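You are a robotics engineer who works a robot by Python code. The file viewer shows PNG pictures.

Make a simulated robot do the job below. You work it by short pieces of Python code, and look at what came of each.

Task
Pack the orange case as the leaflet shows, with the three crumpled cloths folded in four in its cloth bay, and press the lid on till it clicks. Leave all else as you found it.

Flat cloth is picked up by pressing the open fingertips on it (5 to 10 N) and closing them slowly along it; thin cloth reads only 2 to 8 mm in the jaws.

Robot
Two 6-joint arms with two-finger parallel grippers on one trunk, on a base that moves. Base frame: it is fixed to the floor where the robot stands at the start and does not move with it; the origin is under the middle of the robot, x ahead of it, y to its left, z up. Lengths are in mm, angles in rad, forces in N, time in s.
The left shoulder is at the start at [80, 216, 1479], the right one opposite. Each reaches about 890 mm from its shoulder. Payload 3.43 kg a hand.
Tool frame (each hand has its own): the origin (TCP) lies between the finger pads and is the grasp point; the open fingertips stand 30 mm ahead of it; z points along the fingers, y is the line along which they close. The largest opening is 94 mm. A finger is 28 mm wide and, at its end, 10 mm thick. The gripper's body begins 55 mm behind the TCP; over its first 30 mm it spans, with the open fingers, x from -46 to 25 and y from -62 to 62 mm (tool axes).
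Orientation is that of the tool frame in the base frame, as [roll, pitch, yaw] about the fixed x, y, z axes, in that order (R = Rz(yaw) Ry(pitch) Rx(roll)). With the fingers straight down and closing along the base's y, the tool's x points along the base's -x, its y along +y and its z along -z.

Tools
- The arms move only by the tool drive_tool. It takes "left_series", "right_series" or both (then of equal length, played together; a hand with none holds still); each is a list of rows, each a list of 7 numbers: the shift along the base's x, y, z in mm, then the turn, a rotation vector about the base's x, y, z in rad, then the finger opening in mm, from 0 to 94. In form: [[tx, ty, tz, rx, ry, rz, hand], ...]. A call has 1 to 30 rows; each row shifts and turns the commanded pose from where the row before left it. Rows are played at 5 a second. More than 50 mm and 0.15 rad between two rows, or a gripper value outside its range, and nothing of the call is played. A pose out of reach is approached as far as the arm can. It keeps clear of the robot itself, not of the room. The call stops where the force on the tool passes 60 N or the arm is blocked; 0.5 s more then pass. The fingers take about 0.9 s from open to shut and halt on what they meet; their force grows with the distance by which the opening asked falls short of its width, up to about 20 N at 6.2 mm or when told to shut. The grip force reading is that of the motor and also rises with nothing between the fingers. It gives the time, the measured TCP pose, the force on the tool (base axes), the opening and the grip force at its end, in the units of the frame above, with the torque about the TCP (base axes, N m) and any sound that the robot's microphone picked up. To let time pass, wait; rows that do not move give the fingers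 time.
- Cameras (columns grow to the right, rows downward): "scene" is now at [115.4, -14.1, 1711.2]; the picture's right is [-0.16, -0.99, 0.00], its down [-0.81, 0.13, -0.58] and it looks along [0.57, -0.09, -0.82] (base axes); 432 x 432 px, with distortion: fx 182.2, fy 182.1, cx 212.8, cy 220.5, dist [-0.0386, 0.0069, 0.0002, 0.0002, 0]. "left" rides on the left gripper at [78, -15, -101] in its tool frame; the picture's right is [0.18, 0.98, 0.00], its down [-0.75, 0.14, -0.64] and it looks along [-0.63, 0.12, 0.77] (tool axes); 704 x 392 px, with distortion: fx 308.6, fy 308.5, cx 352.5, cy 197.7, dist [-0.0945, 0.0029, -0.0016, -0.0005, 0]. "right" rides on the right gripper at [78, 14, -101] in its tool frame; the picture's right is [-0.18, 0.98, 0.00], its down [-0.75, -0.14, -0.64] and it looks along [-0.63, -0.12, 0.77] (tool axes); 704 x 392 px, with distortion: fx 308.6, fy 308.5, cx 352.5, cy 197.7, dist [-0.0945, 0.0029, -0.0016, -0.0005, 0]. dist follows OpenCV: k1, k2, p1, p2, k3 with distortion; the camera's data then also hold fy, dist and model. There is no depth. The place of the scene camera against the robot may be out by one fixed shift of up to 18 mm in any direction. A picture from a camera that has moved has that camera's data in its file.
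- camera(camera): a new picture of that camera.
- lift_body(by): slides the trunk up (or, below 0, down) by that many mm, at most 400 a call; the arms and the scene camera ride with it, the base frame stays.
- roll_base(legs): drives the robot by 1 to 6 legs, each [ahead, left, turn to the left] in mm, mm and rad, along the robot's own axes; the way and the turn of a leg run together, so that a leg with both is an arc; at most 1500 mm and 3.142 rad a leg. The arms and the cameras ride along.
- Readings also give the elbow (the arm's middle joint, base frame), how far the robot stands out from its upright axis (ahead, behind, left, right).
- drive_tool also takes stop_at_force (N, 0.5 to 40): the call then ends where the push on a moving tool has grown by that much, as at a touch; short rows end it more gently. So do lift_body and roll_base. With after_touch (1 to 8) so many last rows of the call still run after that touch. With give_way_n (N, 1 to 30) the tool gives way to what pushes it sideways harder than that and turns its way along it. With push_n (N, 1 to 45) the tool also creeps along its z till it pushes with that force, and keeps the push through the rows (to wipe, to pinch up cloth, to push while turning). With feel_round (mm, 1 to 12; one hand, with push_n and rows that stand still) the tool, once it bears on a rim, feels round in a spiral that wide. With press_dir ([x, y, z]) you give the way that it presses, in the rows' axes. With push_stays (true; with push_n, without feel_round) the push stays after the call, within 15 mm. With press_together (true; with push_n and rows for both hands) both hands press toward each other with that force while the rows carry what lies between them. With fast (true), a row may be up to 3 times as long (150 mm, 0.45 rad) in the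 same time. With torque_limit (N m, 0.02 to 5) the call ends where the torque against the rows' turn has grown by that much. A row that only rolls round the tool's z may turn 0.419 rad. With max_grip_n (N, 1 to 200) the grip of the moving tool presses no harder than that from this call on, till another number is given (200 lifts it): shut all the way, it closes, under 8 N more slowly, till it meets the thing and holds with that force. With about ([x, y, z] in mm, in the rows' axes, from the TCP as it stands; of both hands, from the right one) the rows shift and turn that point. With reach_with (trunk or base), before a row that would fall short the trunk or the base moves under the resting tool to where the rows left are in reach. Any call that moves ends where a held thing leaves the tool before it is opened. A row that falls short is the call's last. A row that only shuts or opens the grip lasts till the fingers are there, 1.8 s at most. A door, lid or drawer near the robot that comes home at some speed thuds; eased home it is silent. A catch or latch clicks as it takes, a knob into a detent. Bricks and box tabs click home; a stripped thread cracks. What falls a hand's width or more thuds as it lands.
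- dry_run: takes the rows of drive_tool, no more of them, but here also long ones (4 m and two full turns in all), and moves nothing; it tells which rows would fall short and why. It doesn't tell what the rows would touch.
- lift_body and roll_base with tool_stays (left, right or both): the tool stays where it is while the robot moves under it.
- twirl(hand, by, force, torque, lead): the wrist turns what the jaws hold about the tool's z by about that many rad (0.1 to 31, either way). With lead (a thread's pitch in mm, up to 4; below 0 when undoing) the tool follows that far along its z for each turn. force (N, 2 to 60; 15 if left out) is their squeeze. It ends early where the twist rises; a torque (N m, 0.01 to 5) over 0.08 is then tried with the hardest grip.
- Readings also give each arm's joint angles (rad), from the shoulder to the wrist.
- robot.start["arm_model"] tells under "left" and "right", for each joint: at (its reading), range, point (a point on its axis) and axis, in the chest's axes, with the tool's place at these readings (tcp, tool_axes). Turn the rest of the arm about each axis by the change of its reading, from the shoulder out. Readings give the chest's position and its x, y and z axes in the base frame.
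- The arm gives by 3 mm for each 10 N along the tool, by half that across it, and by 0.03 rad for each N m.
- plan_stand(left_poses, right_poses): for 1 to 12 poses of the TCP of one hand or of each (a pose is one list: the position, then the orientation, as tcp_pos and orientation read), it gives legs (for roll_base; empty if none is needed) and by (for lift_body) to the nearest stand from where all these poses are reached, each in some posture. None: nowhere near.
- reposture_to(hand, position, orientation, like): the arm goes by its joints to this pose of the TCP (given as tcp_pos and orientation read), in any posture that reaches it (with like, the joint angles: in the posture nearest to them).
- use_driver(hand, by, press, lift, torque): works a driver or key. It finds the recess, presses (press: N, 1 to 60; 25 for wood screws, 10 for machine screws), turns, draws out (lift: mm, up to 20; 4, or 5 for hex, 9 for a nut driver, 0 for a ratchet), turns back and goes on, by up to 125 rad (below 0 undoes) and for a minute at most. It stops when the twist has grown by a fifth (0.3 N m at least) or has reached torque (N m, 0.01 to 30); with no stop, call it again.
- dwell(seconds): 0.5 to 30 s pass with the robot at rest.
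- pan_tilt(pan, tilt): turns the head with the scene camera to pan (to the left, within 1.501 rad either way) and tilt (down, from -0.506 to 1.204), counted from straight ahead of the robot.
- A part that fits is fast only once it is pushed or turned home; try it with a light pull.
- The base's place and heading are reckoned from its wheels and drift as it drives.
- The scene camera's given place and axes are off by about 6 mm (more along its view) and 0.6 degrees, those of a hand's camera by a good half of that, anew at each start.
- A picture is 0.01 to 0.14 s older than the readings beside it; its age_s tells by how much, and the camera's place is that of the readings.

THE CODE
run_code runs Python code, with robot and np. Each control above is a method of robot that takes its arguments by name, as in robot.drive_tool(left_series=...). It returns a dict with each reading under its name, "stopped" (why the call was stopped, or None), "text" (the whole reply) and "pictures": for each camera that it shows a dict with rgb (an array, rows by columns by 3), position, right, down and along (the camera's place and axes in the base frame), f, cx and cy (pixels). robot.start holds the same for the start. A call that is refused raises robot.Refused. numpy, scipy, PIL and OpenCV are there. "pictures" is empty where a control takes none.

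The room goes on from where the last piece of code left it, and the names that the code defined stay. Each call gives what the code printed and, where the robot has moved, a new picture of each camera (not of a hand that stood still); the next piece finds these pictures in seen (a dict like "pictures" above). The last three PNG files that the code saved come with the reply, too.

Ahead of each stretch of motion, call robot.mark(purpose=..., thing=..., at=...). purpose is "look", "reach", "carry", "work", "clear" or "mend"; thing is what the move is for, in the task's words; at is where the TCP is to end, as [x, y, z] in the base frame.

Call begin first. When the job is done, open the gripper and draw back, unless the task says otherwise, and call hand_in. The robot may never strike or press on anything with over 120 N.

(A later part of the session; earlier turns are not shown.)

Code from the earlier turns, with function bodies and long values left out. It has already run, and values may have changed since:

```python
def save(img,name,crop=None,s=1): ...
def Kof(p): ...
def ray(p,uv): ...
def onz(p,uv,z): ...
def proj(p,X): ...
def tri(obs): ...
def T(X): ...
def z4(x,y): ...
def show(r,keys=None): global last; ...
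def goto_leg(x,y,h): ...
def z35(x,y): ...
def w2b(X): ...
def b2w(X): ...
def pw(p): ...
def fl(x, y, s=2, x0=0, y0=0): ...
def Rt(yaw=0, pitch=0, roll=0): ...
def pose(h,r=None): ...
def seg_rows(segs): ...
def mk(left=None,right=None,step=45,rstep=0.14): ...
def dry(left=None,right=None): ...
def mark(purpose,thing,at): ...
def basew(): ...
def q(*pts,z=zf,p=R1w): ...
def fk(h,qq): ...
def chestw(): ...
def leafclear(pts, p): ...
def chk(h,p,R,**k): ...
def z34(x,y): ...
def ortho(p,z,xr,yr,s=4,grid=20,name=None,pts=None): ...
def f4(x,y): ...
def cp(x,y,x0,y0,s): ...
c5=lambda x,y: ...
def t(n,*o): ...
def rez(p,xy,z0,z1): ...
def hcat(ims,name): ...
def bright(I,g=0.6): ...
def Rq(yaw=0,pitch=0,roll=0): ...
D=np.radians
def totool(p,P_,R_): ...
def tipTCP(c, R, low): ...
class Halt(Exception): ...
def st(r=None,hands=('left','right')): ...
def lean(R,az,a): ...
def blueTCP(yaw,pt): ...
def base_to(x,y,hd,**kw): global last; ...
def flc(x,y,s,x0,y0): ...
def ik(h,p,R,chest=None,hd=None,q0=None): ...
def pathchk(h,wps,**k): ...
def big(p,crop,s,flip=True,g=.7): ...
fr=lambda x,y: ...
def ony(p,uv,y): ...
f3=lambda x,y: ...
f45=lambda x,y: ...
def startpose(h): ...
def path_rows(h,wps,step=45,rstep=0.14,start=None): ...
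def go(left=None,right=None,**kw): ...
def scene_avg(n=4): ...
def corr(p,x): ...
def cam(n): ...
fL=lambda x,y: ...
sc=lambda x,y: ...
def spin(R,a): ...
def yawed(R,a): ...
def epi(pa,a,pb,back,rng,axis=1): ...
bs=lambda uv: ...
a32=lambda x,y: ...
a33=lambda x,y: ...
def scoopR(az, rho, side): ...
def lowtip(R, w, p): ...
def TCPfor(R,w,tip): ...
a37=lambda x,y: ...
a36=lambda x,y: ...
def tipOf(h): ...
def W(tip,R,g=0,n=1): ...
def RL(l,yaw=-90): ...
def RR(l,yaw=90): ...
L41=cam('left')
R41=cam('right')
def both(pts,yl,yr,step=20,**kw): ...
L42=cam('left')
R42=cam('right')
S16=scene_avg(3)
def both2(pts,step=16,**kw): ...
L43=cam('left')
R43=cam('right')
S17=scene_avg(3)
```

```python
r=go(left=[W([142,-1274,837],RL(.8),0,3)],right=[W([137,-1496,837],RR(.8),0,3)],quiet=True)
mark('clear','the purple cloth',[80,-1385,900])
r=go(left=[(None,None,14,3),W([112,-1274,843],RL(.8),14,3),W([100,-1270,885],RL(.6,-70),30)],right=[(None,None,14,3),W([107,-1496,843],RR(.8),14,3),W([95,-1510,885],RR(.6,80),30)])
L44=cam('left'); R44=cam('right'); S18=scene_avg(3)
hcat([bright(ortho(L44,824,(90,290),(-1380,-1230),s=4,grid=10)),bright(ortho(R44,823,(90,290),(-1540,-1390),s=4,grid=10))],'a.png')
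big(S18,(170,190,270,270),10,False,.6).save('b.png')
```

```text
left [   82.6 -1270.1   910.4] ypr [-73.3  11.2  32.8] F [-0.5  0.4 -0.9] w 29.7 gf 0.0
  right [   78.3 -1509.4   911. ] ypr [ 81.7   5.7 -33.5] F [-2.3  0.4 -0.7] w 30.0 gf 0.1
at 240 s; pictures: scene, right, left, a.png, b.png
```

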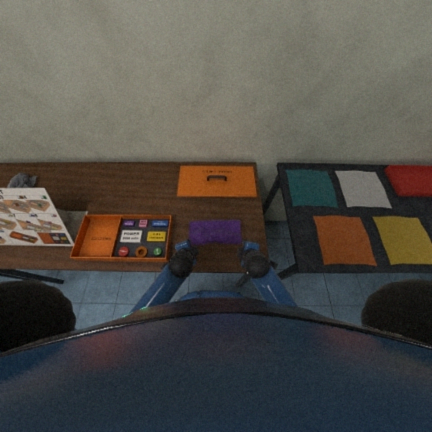

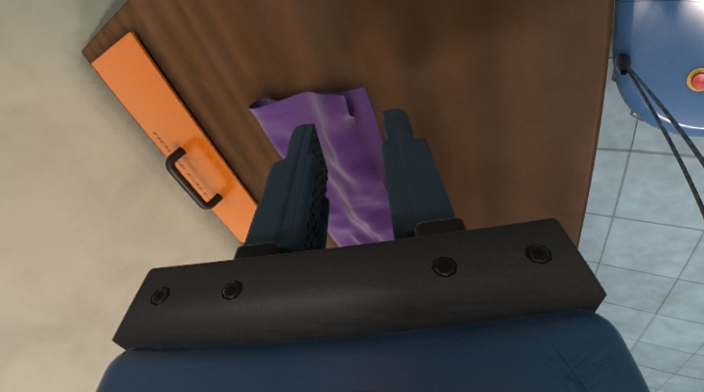

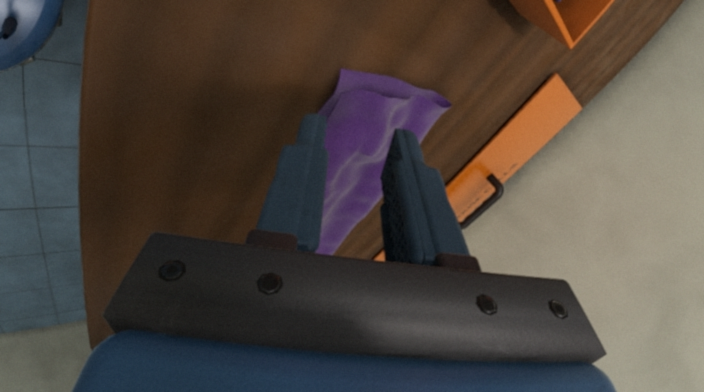

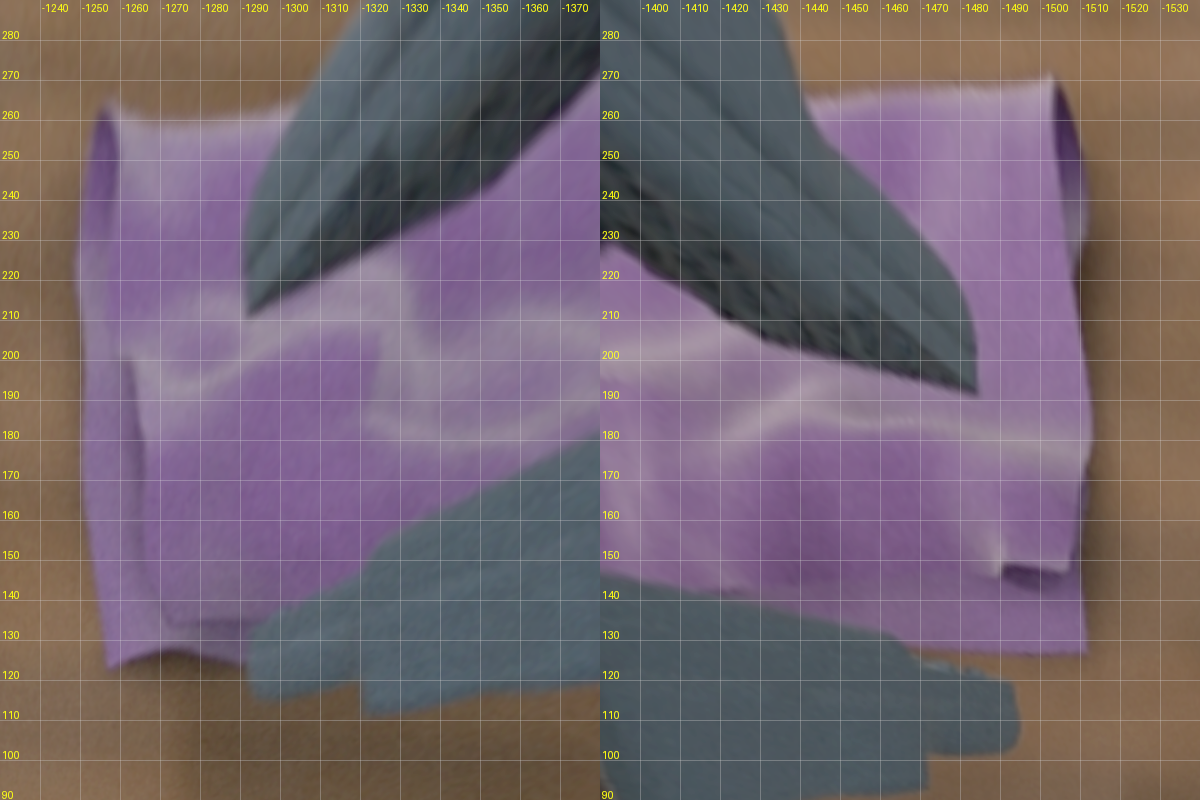

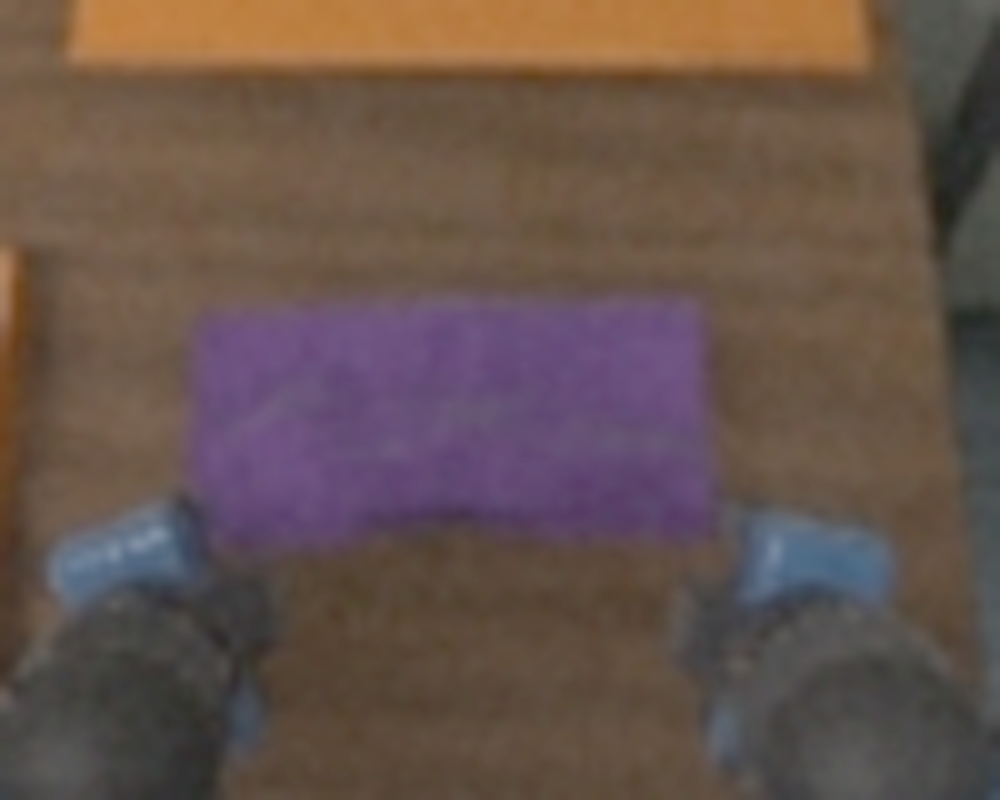

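```python
mark('reach','the purple cloth, short end',[188,-1280,852])
wl=[([188,-1278,890],Rq(0,0),42)]; wr=[([120,-1570,960],Rq(D(65),.7),50)]
pathchk('left',wl); pathchk('right',wr)
r=go(left=wl,right=wr)
L45=cam('left'); R45=cam('right')
bright(ortho(L45,826,(110,280),(-1360,-1220),s=6,grid=10)).save('a.png')
```

```text
left [  188. -1278.   890.] maxerr 0.0 leaf 552 elbowz 1074 [-0.3, 0.1, 0.0, 1.63, -0.0, -1.73, 0.3]
right [  120. -1570.   960.] maxerr 0.0 leaf 808 elbowz 1078 [0.37, -0.24, 0.0, 2.04, 0.71, -1.71, -1.36]
  left [  188.4 -1276.8   890. ] ypr [ 0.1  0.1 -0.2] F [-0.6 -0.7 -0.4] w 41.7 gf 0.0
  right [  119.8 -1571.1   960.2] ypr [65.2 39.7 -0.4] F [-0.3  2.2 -1.3] w 50.0 gf 0.0
at 242 s; pictures: scene, right, left, a.png
```

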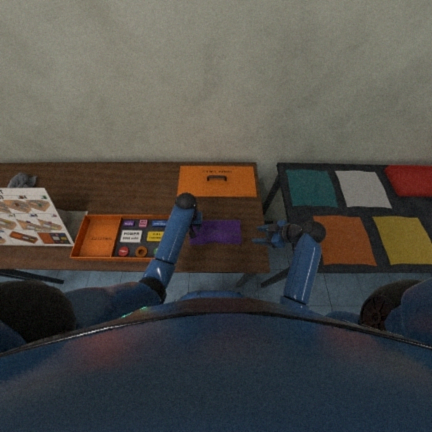

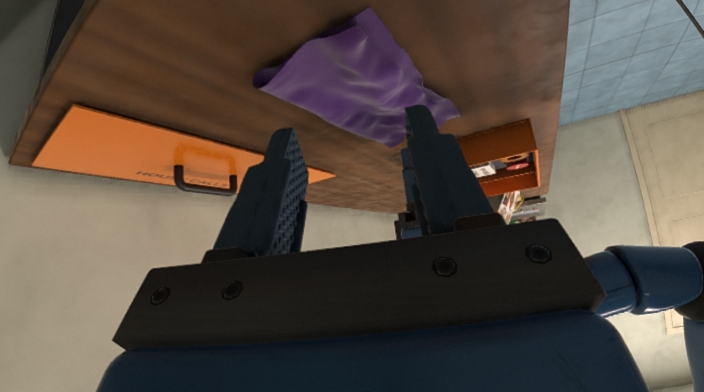

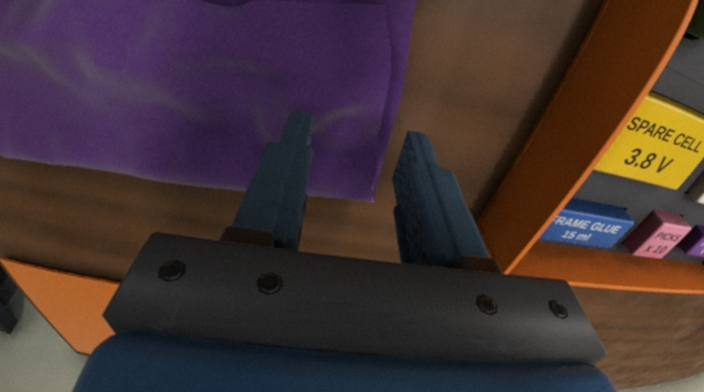

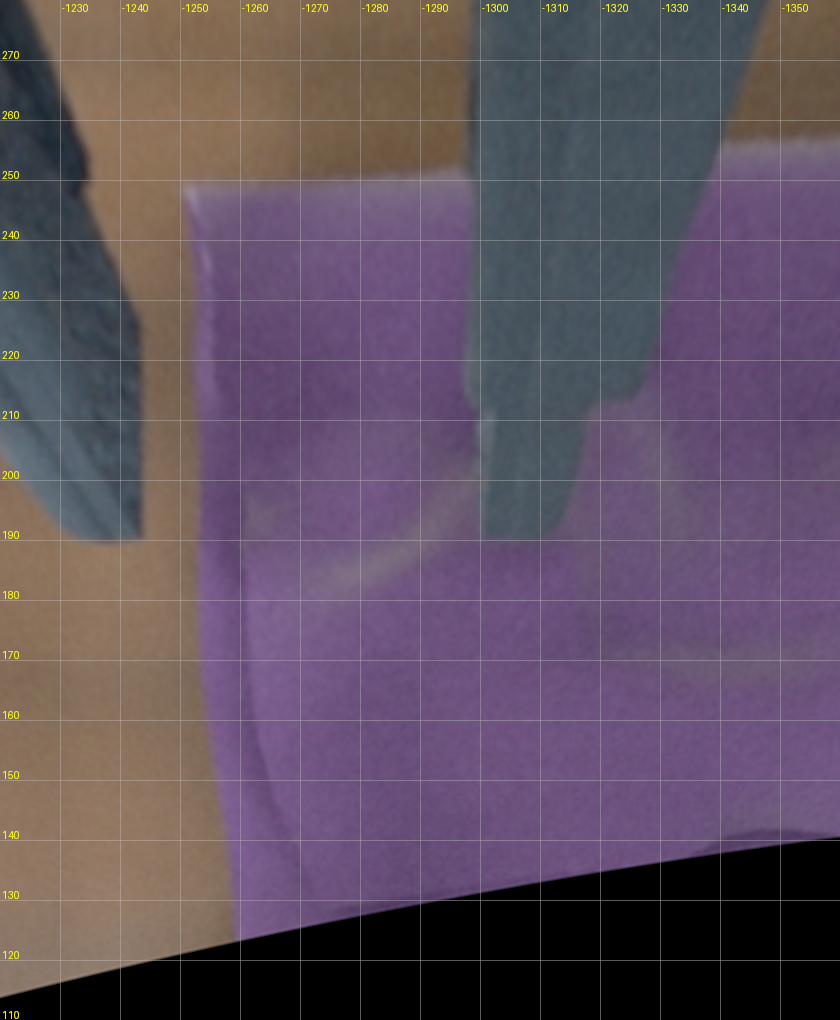

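```python
Rp=Rq(0,0,-0.02)
print(Rp[:,1])
r=go(left=[([187,-1281.5,860],Rp,42,2)],quiet=True)
r=go(left=[([187,-1281.5,848],Rp,42,4)],stop_at_force=5)
L46=cam('left')
r=go(left=[(None,None,42,2),(None,None,34),(None,None,26),(None,None,18),(None,None,10),(None,None,0),(None,None,0)],push_n=7,max_grip_n=200)
L47=cam('left')
hcat([big(x,(230,170,480,392),3,True,.6) for x in (L46,L47)],'a.png')
```

```text
[ 0.  1. -0.]
t 244.8 stopped: stopped in row 4 (left hand): the force on the tool changed by as much as was asked; the commanded pose now lies on the row's line, as far along as the tool got
  left [  187.2 -1282.    852.2] ypr [ 0.1  0.1 -1. ] F [-0.5 -0.6  1.5] w 41.7 gf 0.0
  left [  187.7 -1282.6   852. ] ypr [ 0.  -0.  -1.2] F [-1.4  0.2  7.3] w 8.2 gf 15.8
at 248 s; pictures: scene, left, a.png
```

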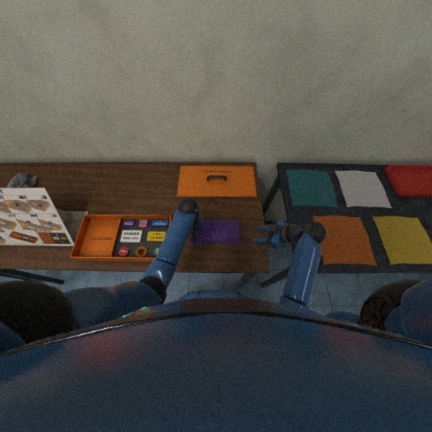

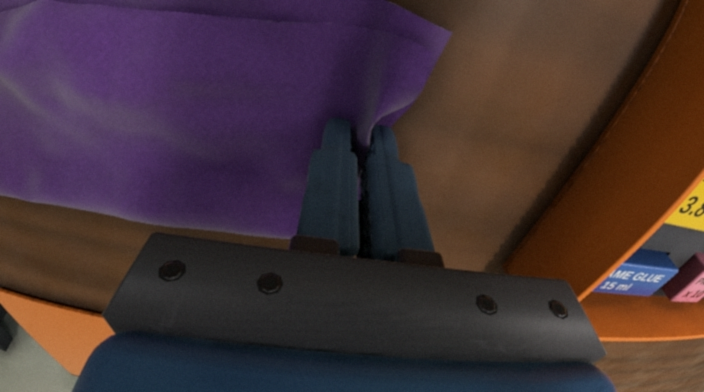

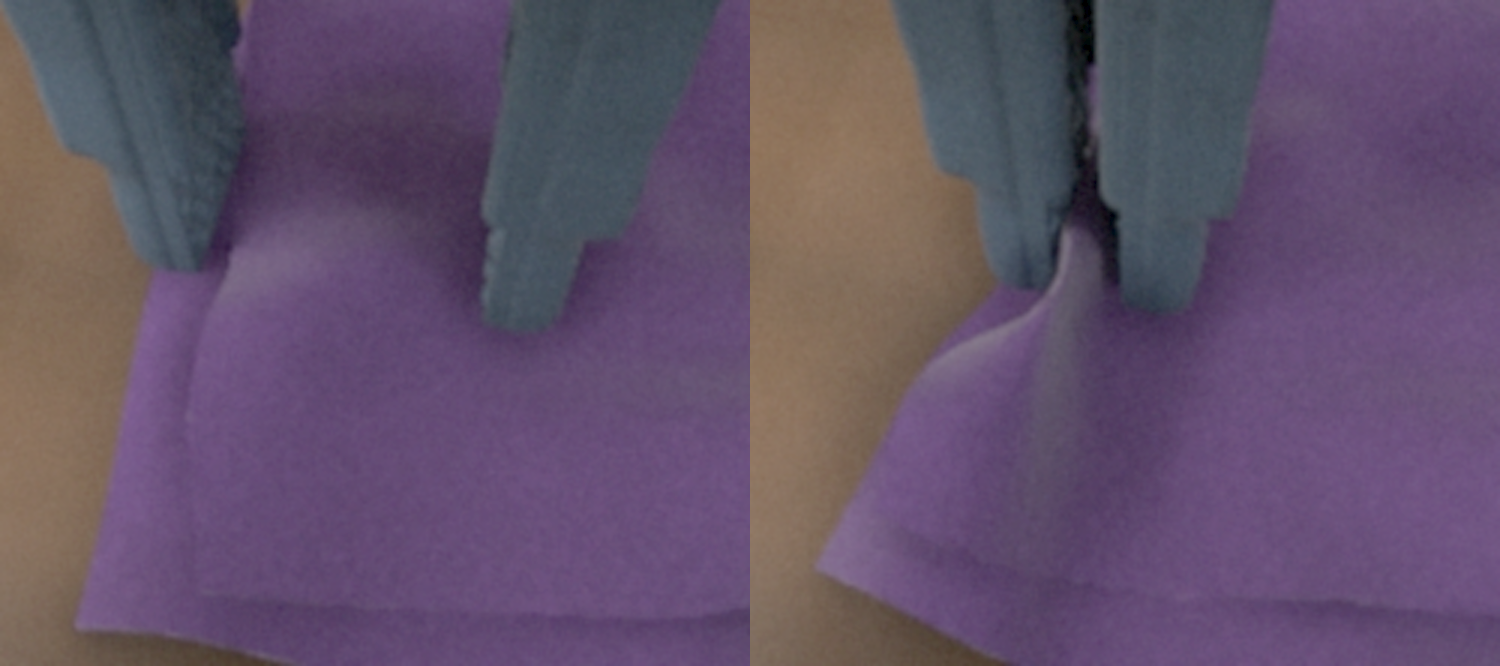

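```python
def RA(l,yaw,az=0): return lean(Rq(D(yaw)),D(az),l)
wl=[W([187,-1290,860],RA(0,0),0,3),W([190,-1330,980],RA(.3,5,-15)),W([190,-1330,1085],RA(.55,20,-15)),W([180,-1230,1120],RA(.62,90,0))]
pathchk('left',wl)
mark('carry','the purple cloth',[90,-826,870])
r=go(left=wl,step=22,rstep=.1)
r=robot.dwell(seconds=1.0); last=r
L48=cam('left'); R48=cam('right'); S19=scene_avg(2)
hcat([big(L48,(200,150,500,392),3,True,.6),big(R48,(220,130,420,392),3,True,.6)],'a.png'); big(S19,(120,140,240,250),8,False,.6).save('b.png')
```

```text
left [  187.5 -1290.6   889.8] maxerr 0.0 leaf 553 elbowz 1082 [-0.33, 0.11, 0.0, 1.61, 0.0, -1.72, 0.32]
left [  181.9 -1328.3  1008.5] maxerr 0.0 leaf 569 elbowz 1078 [-0.45, 0.04, 0.0, 2.05, -0.05, -1.8, 0.51]
left [  175.4 -1326.5  1110.4] maxerr 0.0 leaf 585 elbowz 1078 [-0.48, 0.04, 0.0, 2.35, -0.11, -1.85, 0.76]
left [  163.1 -1230.6  1144.2] maxerr 0.0 leaf 527 elbowz 1075 [-0.29, -0.03, 0.0, 2.55, -0.17, -1.91, 1.74]
  left [  162.  -1229.6  1141. ] ypr [ 90.   -0.2 -35.7] F [-1.3  0.3 -1.2] w 6.6 gf 12.8
at 255 s; pictures: scene, left, a.png, b.png
```

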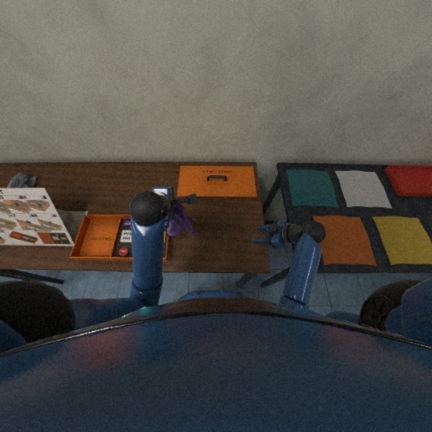

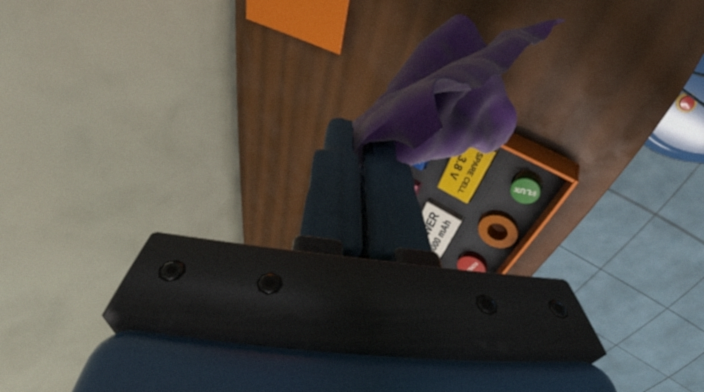

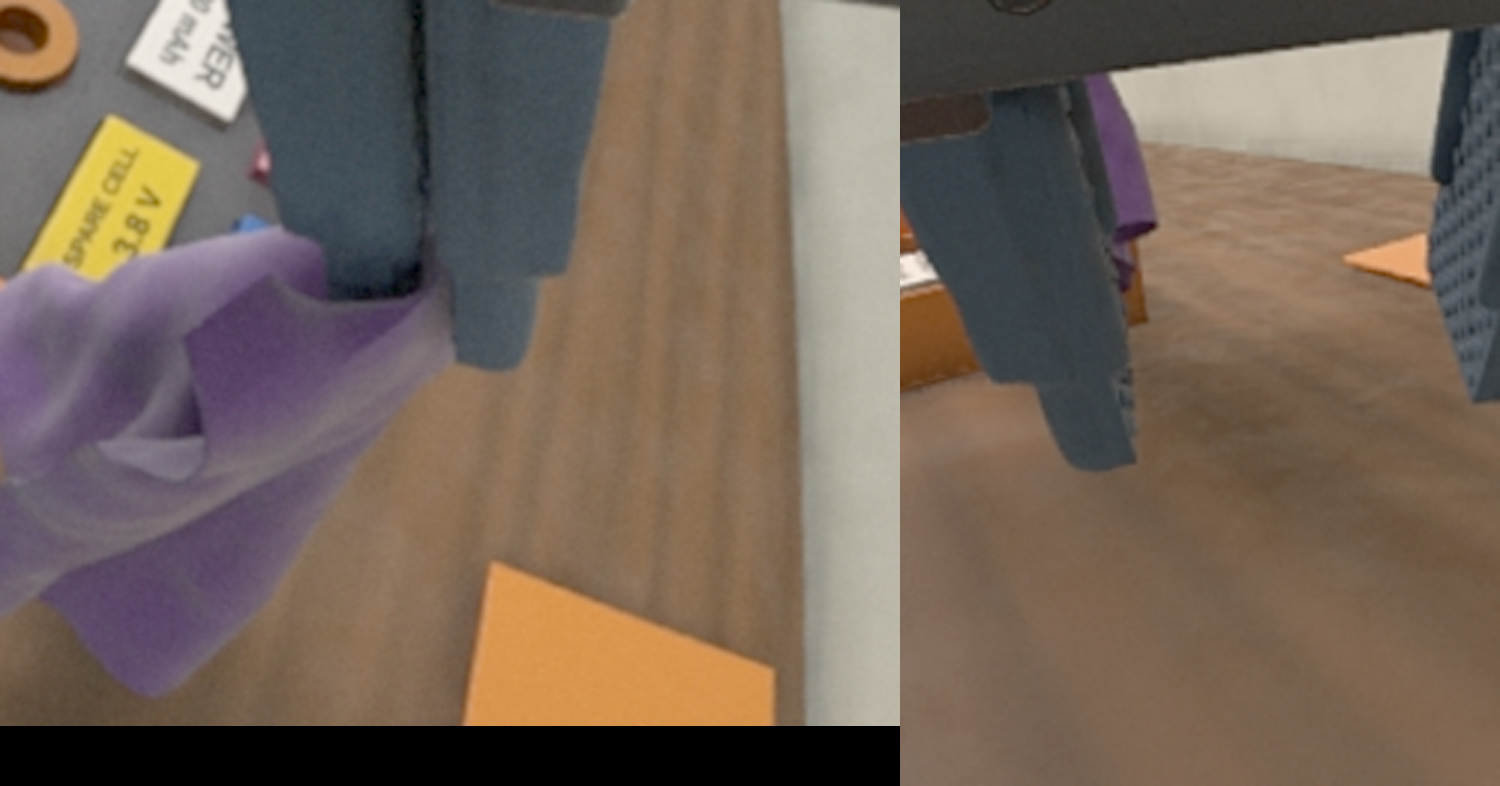

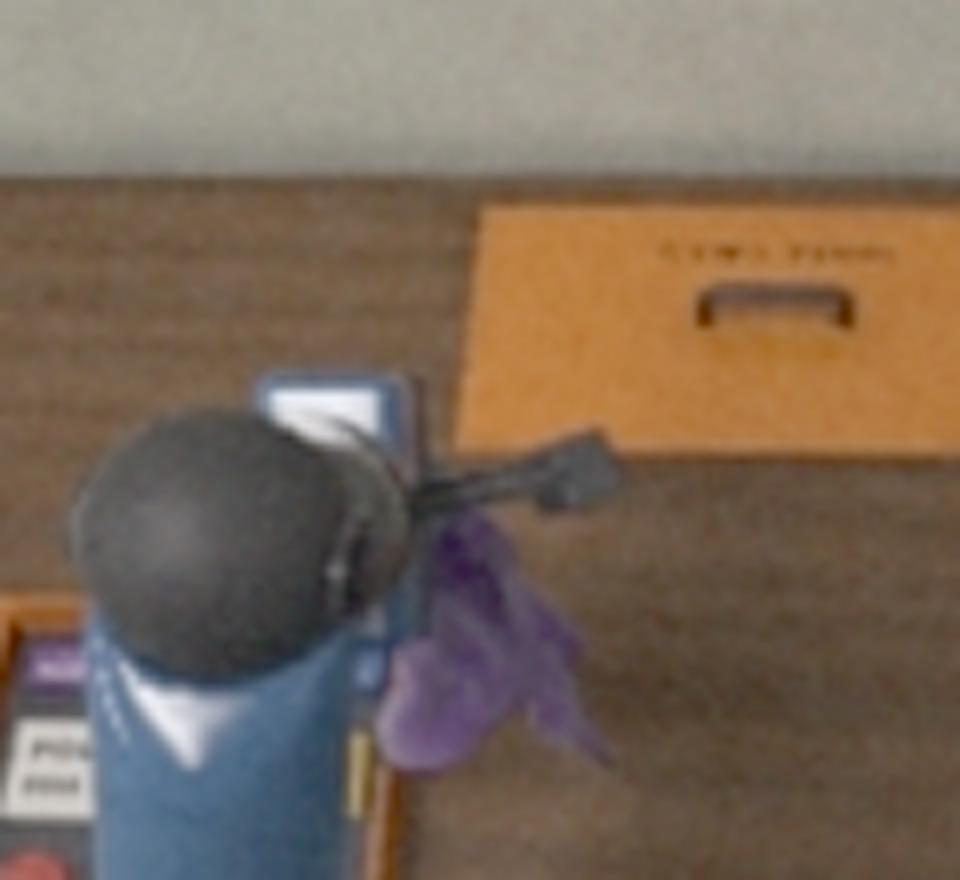

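```python
mark('look','the purple cloth',[130,-1520,1010])
r=go(right=[([140,-1520,1010],Rq(D(80),1.05),80)])
R49=cam('right'); L49=cam('left'); S19=scene_avg(2)
hcat([big(L49,(120,200,380,392),3.4,True,.6),big(R49,(250,130,450,392),3.4,True,.6)],'a.png')
```

```text
right [  139.7 -1519.6  1010.2] ypr [80.2 60.1 -0.2] F [-0.9  1.5 -1.7] w 80.0 gf 0.0
at 256 s; pictures: scene, right, a.png
```

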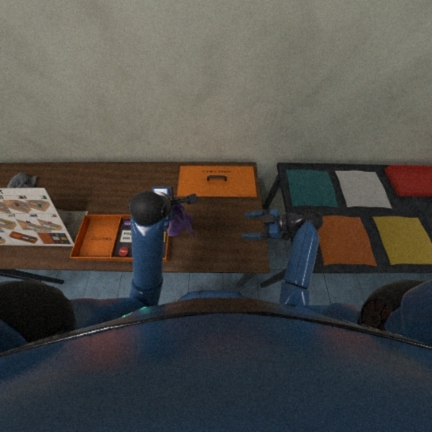

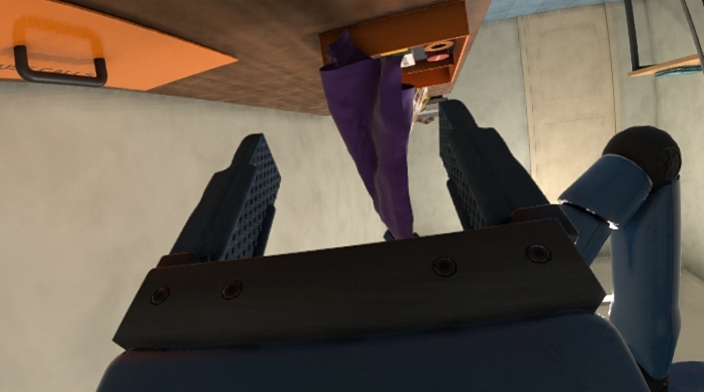

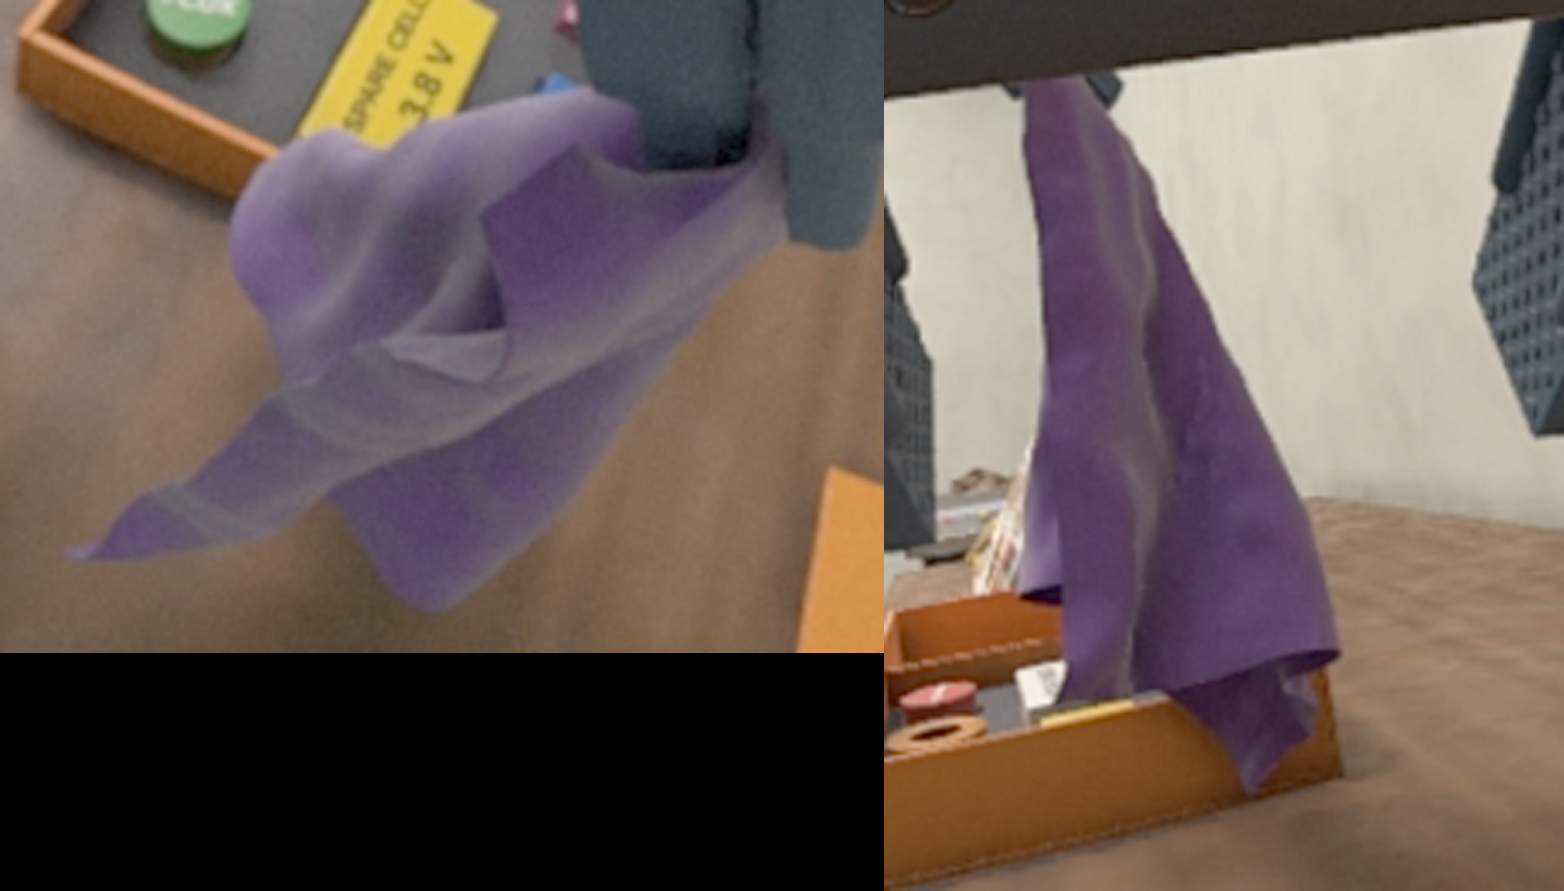

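```python
wl=[W([150,-1320,1095],RA(.52,90)),W([125,-1345,1055],RA(.42,90)),W([165,-1345,1015],RA(.4,90)),W([300,-1345,910],RA(.3,90)),W([350,-1345,865],RA(.2,90))]
pathchk('left',wl)
mark('mend','the purple cloth',[345,-1345,895])
r=go(left=wl,right=[([150,-1560,990],Rq(D(70),.75),80)],step=18)
R50=cam('right'); L50=cam('left'); S20=scene_avg(3)
big(R50,(150,150,550,392),3.6,True,.6).save('a.png'); big(S20,(170,180,270,270),10,False,.6).save('b.png')
```

```text
left [  135.1 -1320.   1121. ] maxerr 1.6 leaf 557 elbowz 1075 [-0.62, 0.01, 0.0, 2.44, -0.32, -1.99, 1.99]
left [  112.8 -1345.   1082.4] maxerr 1.4 leaf 592 elbowz 1075 [-0.7, -0.02, 0.0, 2.36, -0.29, -1.99, 2.1]
left [  153.3 -1345.   1042.6] maxerr 0.0 leaf 591 elbowz 1076 [-0.61, 0.0, 0.0, 2.19, -0.23, -1.85, 2.08]
left [  291.1 -1345.    938.7] maxerr 0.0 leaf 578 elbowz 1079 [-0.41, 0.29, 0.0, 1.5, -0.12, -1.51, 1.97]
left [  344.  -1345.    894.4] maxerr 0.0 leaf 573 elbowz 1116 [-0.36, 0.5, 0.0, 1.05, -0.07, -1.36, 1.94]
  left [  342.9 -1345.9   894.4] ypr [ 90.   -0.2 -11.5] F [-1.4 -0.  -0.9] w 2.4 gf 4.7
  right [  150.6 -1560.5   989.9] ypr [69.6 43.2  0.2] F [-2.1  2.5  2.2] w 80.0 gf 0.2
at 262 s; pictures: scene, right, left, a.png, b.png
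```

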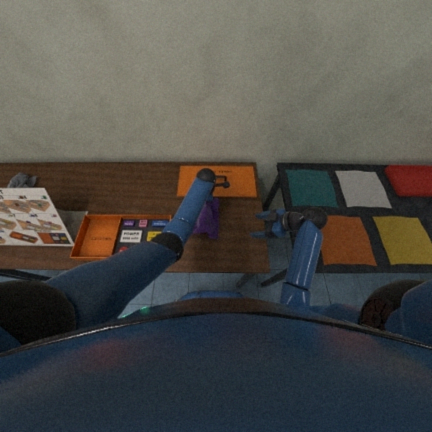

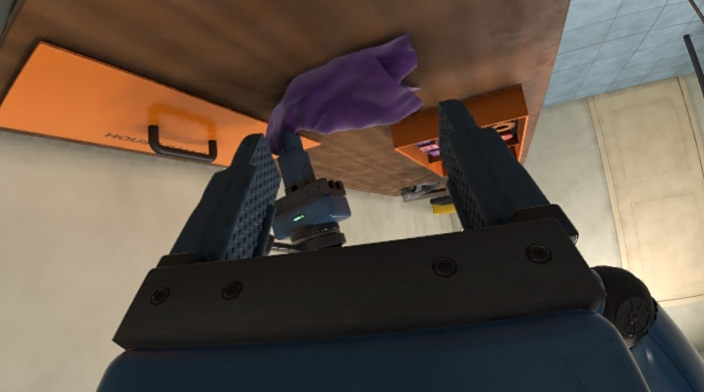

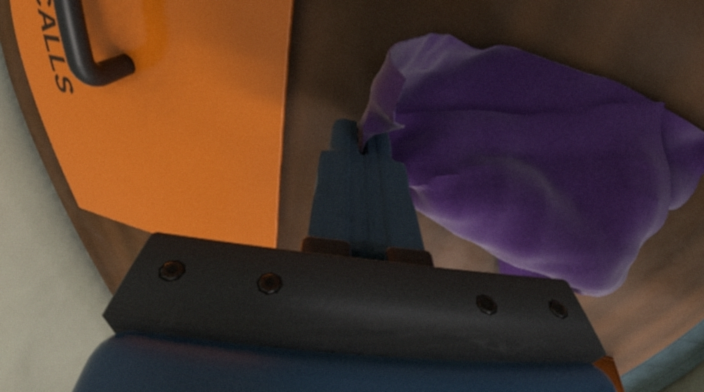

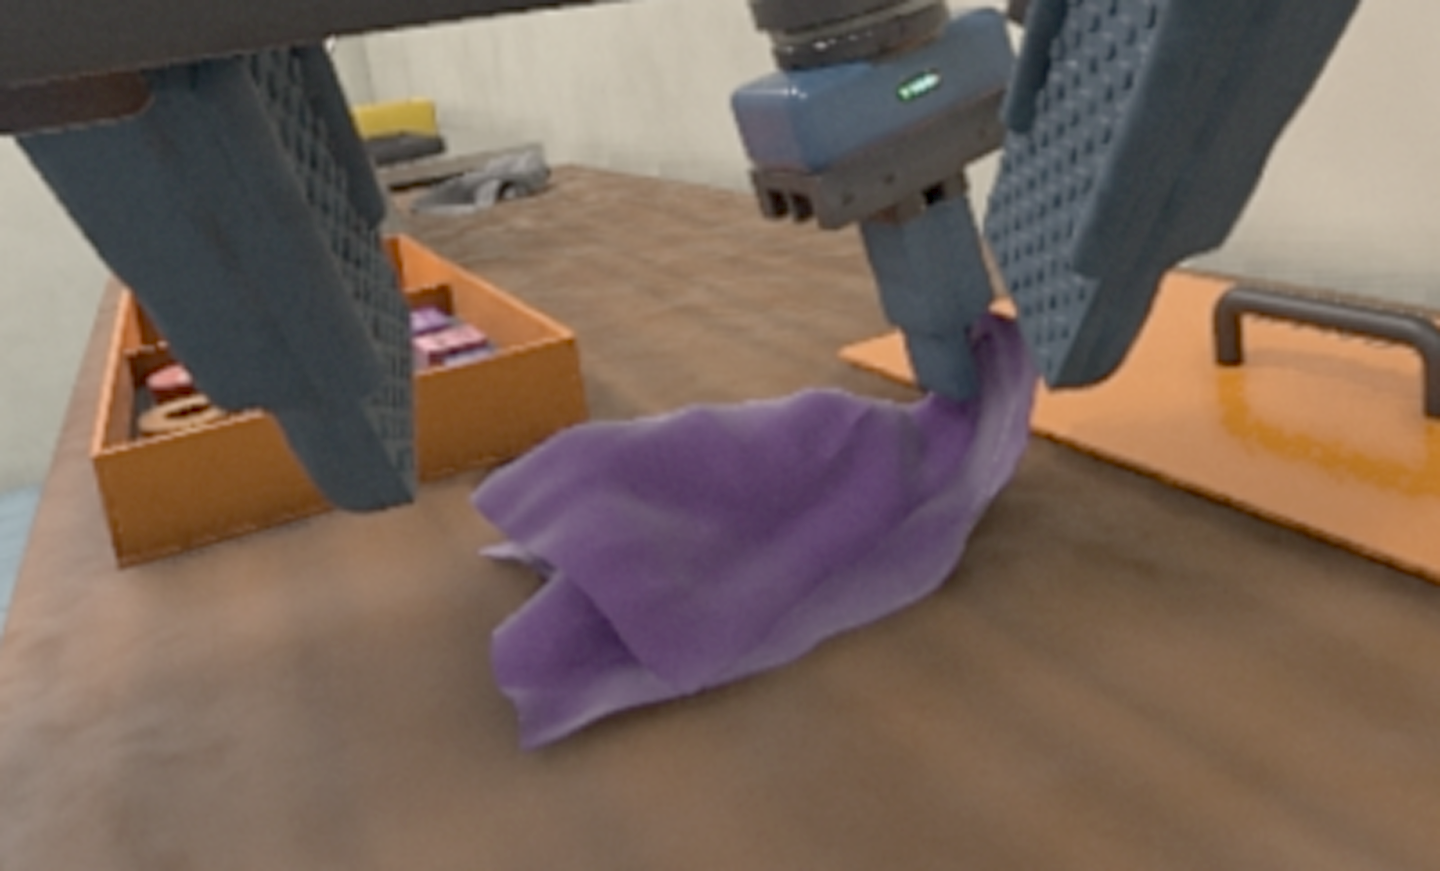

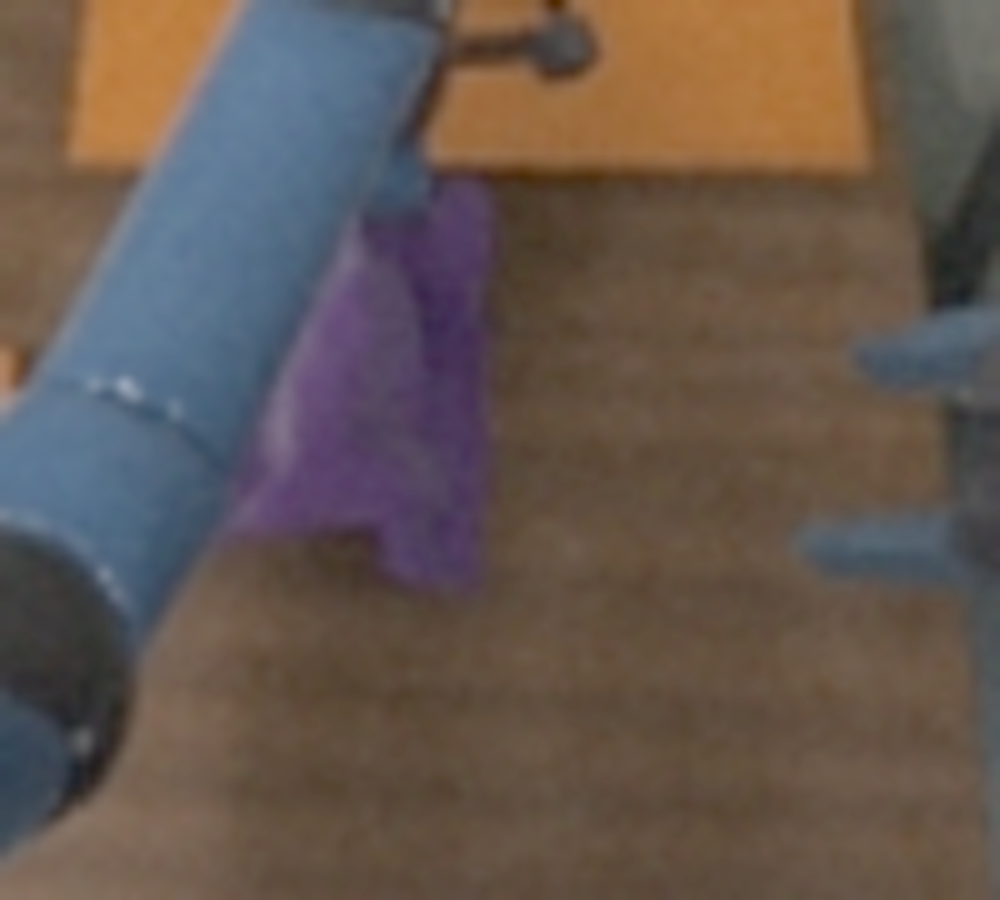

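```python
a50=lambda x,y:fl(x,y,3.6,150,150); s20=lambda x,y:cp(x,y,170,180,10)
K1=onz(R50,a50(525,750),821); K2=onz(R50,a50(480,552),824); print(K1,K2,onz(S20,s20(478,597),824),onz(S20,s20(222,535),826))
p,R=pose('left')
mark('mend','the purple cloth, corners',[K2[0],K2[1],855])
r=go(left=[(p+[0,0,-12],None,0),(None,None,30,2),(p+[0,10,40],None,44)],quiet=True)
wl=[([150,-1255,915],Rq(D(-20),.1),44)]; wr=[([125,-1440,915],Rq(D(25),.1),44)]
pathchk('left',wl); pathchk('right',wr)
r=go(left=wl,right=wr)
L51=cam('left'); R51=cam('right')
hcat([bright(ortho(L51,825,(110,290),(-1400,-1210),s=4,grid=10)),bright(ortho(R51,823,(110,290),(-1480,-1290),s=4,grid=10))],'a.png')
```

```text
[  151.4 -1396.8   821. ] [  173.7 -1275.6   824. ] [  147.7 -1391.6   824. ] [  179.4 -1266.9   826. ]
left [  150. -1255.   915.] maxerr 0.0 leaf 540 elbowz 1075 [-0.27, -0.07, 0.0, 1.89, 0.01, -1.73, -0.09]
right [  125. -1440.   915.] maxerr 0.0 leaf 726 elbowz 1074 [-0.46, -0.07, 0.0, 1.9, -0.0, -1.73, 0.02]
  left [  149.9 -1255.3   915.3] ypr [-20.2   5.9  -0.1] F [-0.9 -0.6  0.2] w 44.4 gf 0.0
  right [  124.9 -1438.7   914.4] ypr [25.2  5.7 -0.2] F [-0.7  0.2  1.6] w 44.0 gf 0.0
at 268 s; pictures: scene, right, left, a.png
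```

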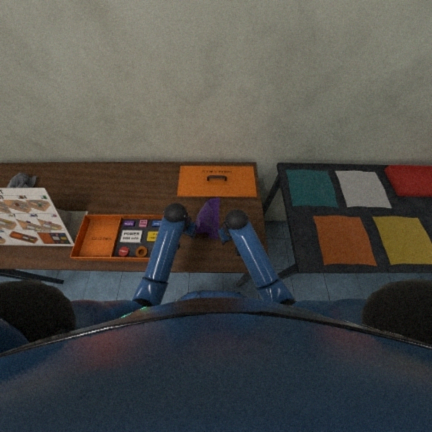

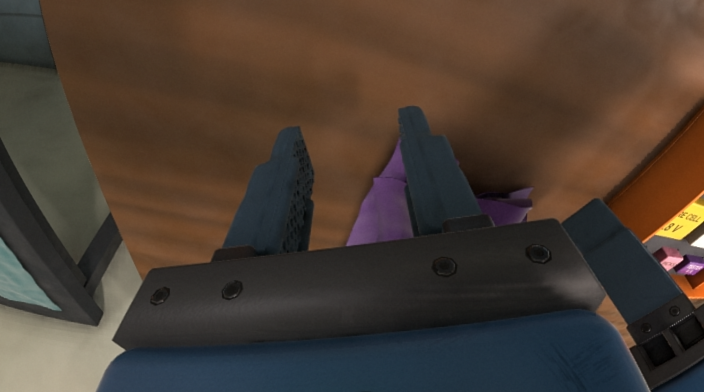

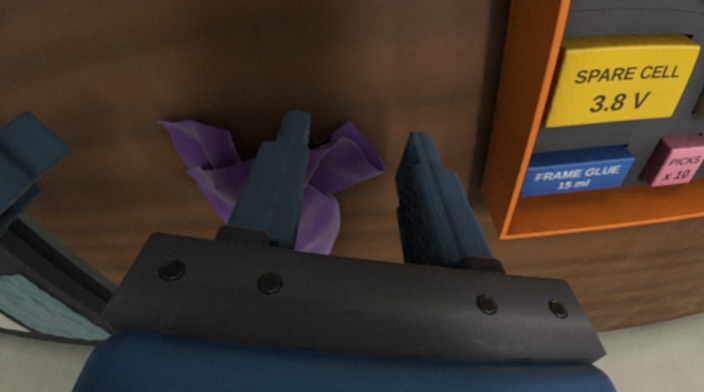

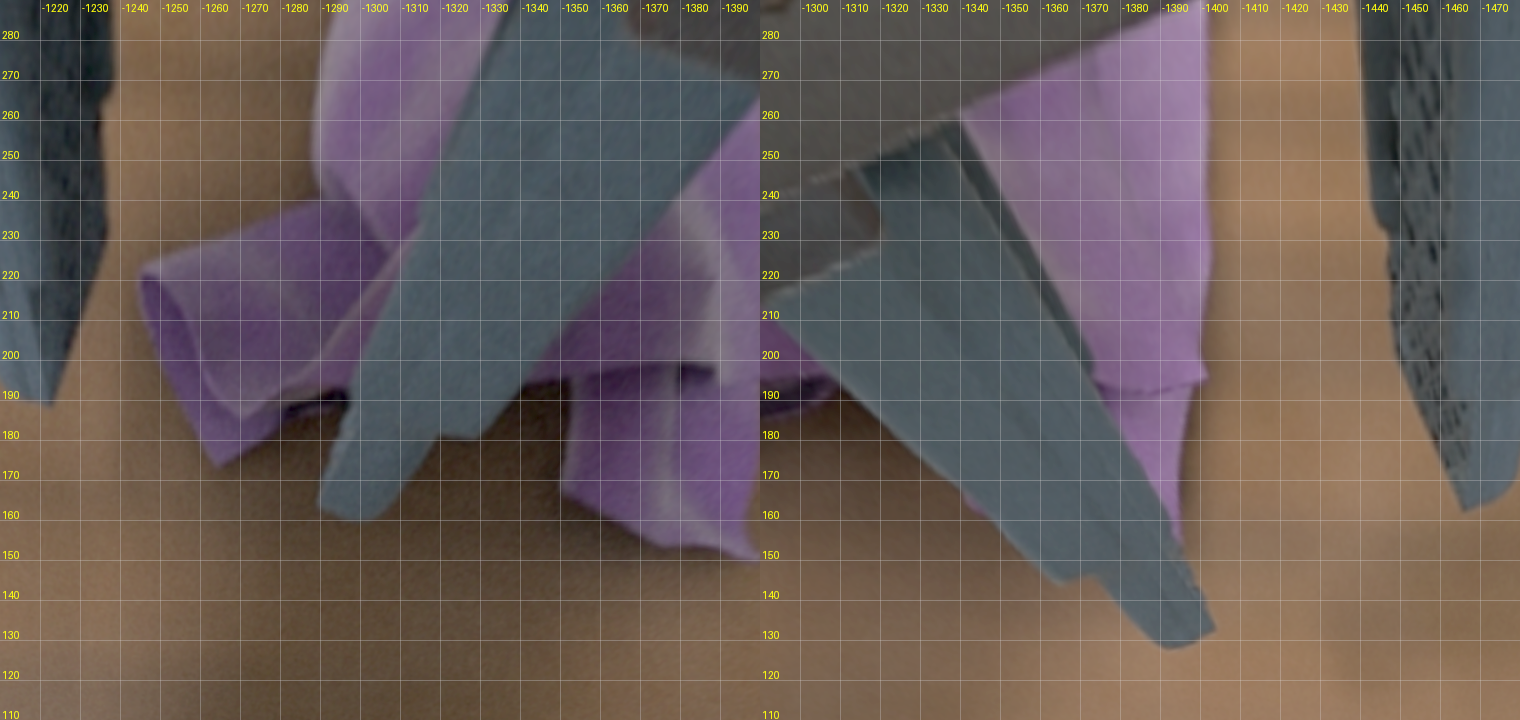

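```python
S21=scene_avg(4)
big(L51,(300,120,560,290),5.5,True,.55).save('a.png'); big(S21,(180,185,240,250),14,False,.55).save('b.png'); big(R51,(150,130,380,270),6,True,.55).save('c.png')
```

```text
at 268 s; pictures: a.png, b.png, c.png
```

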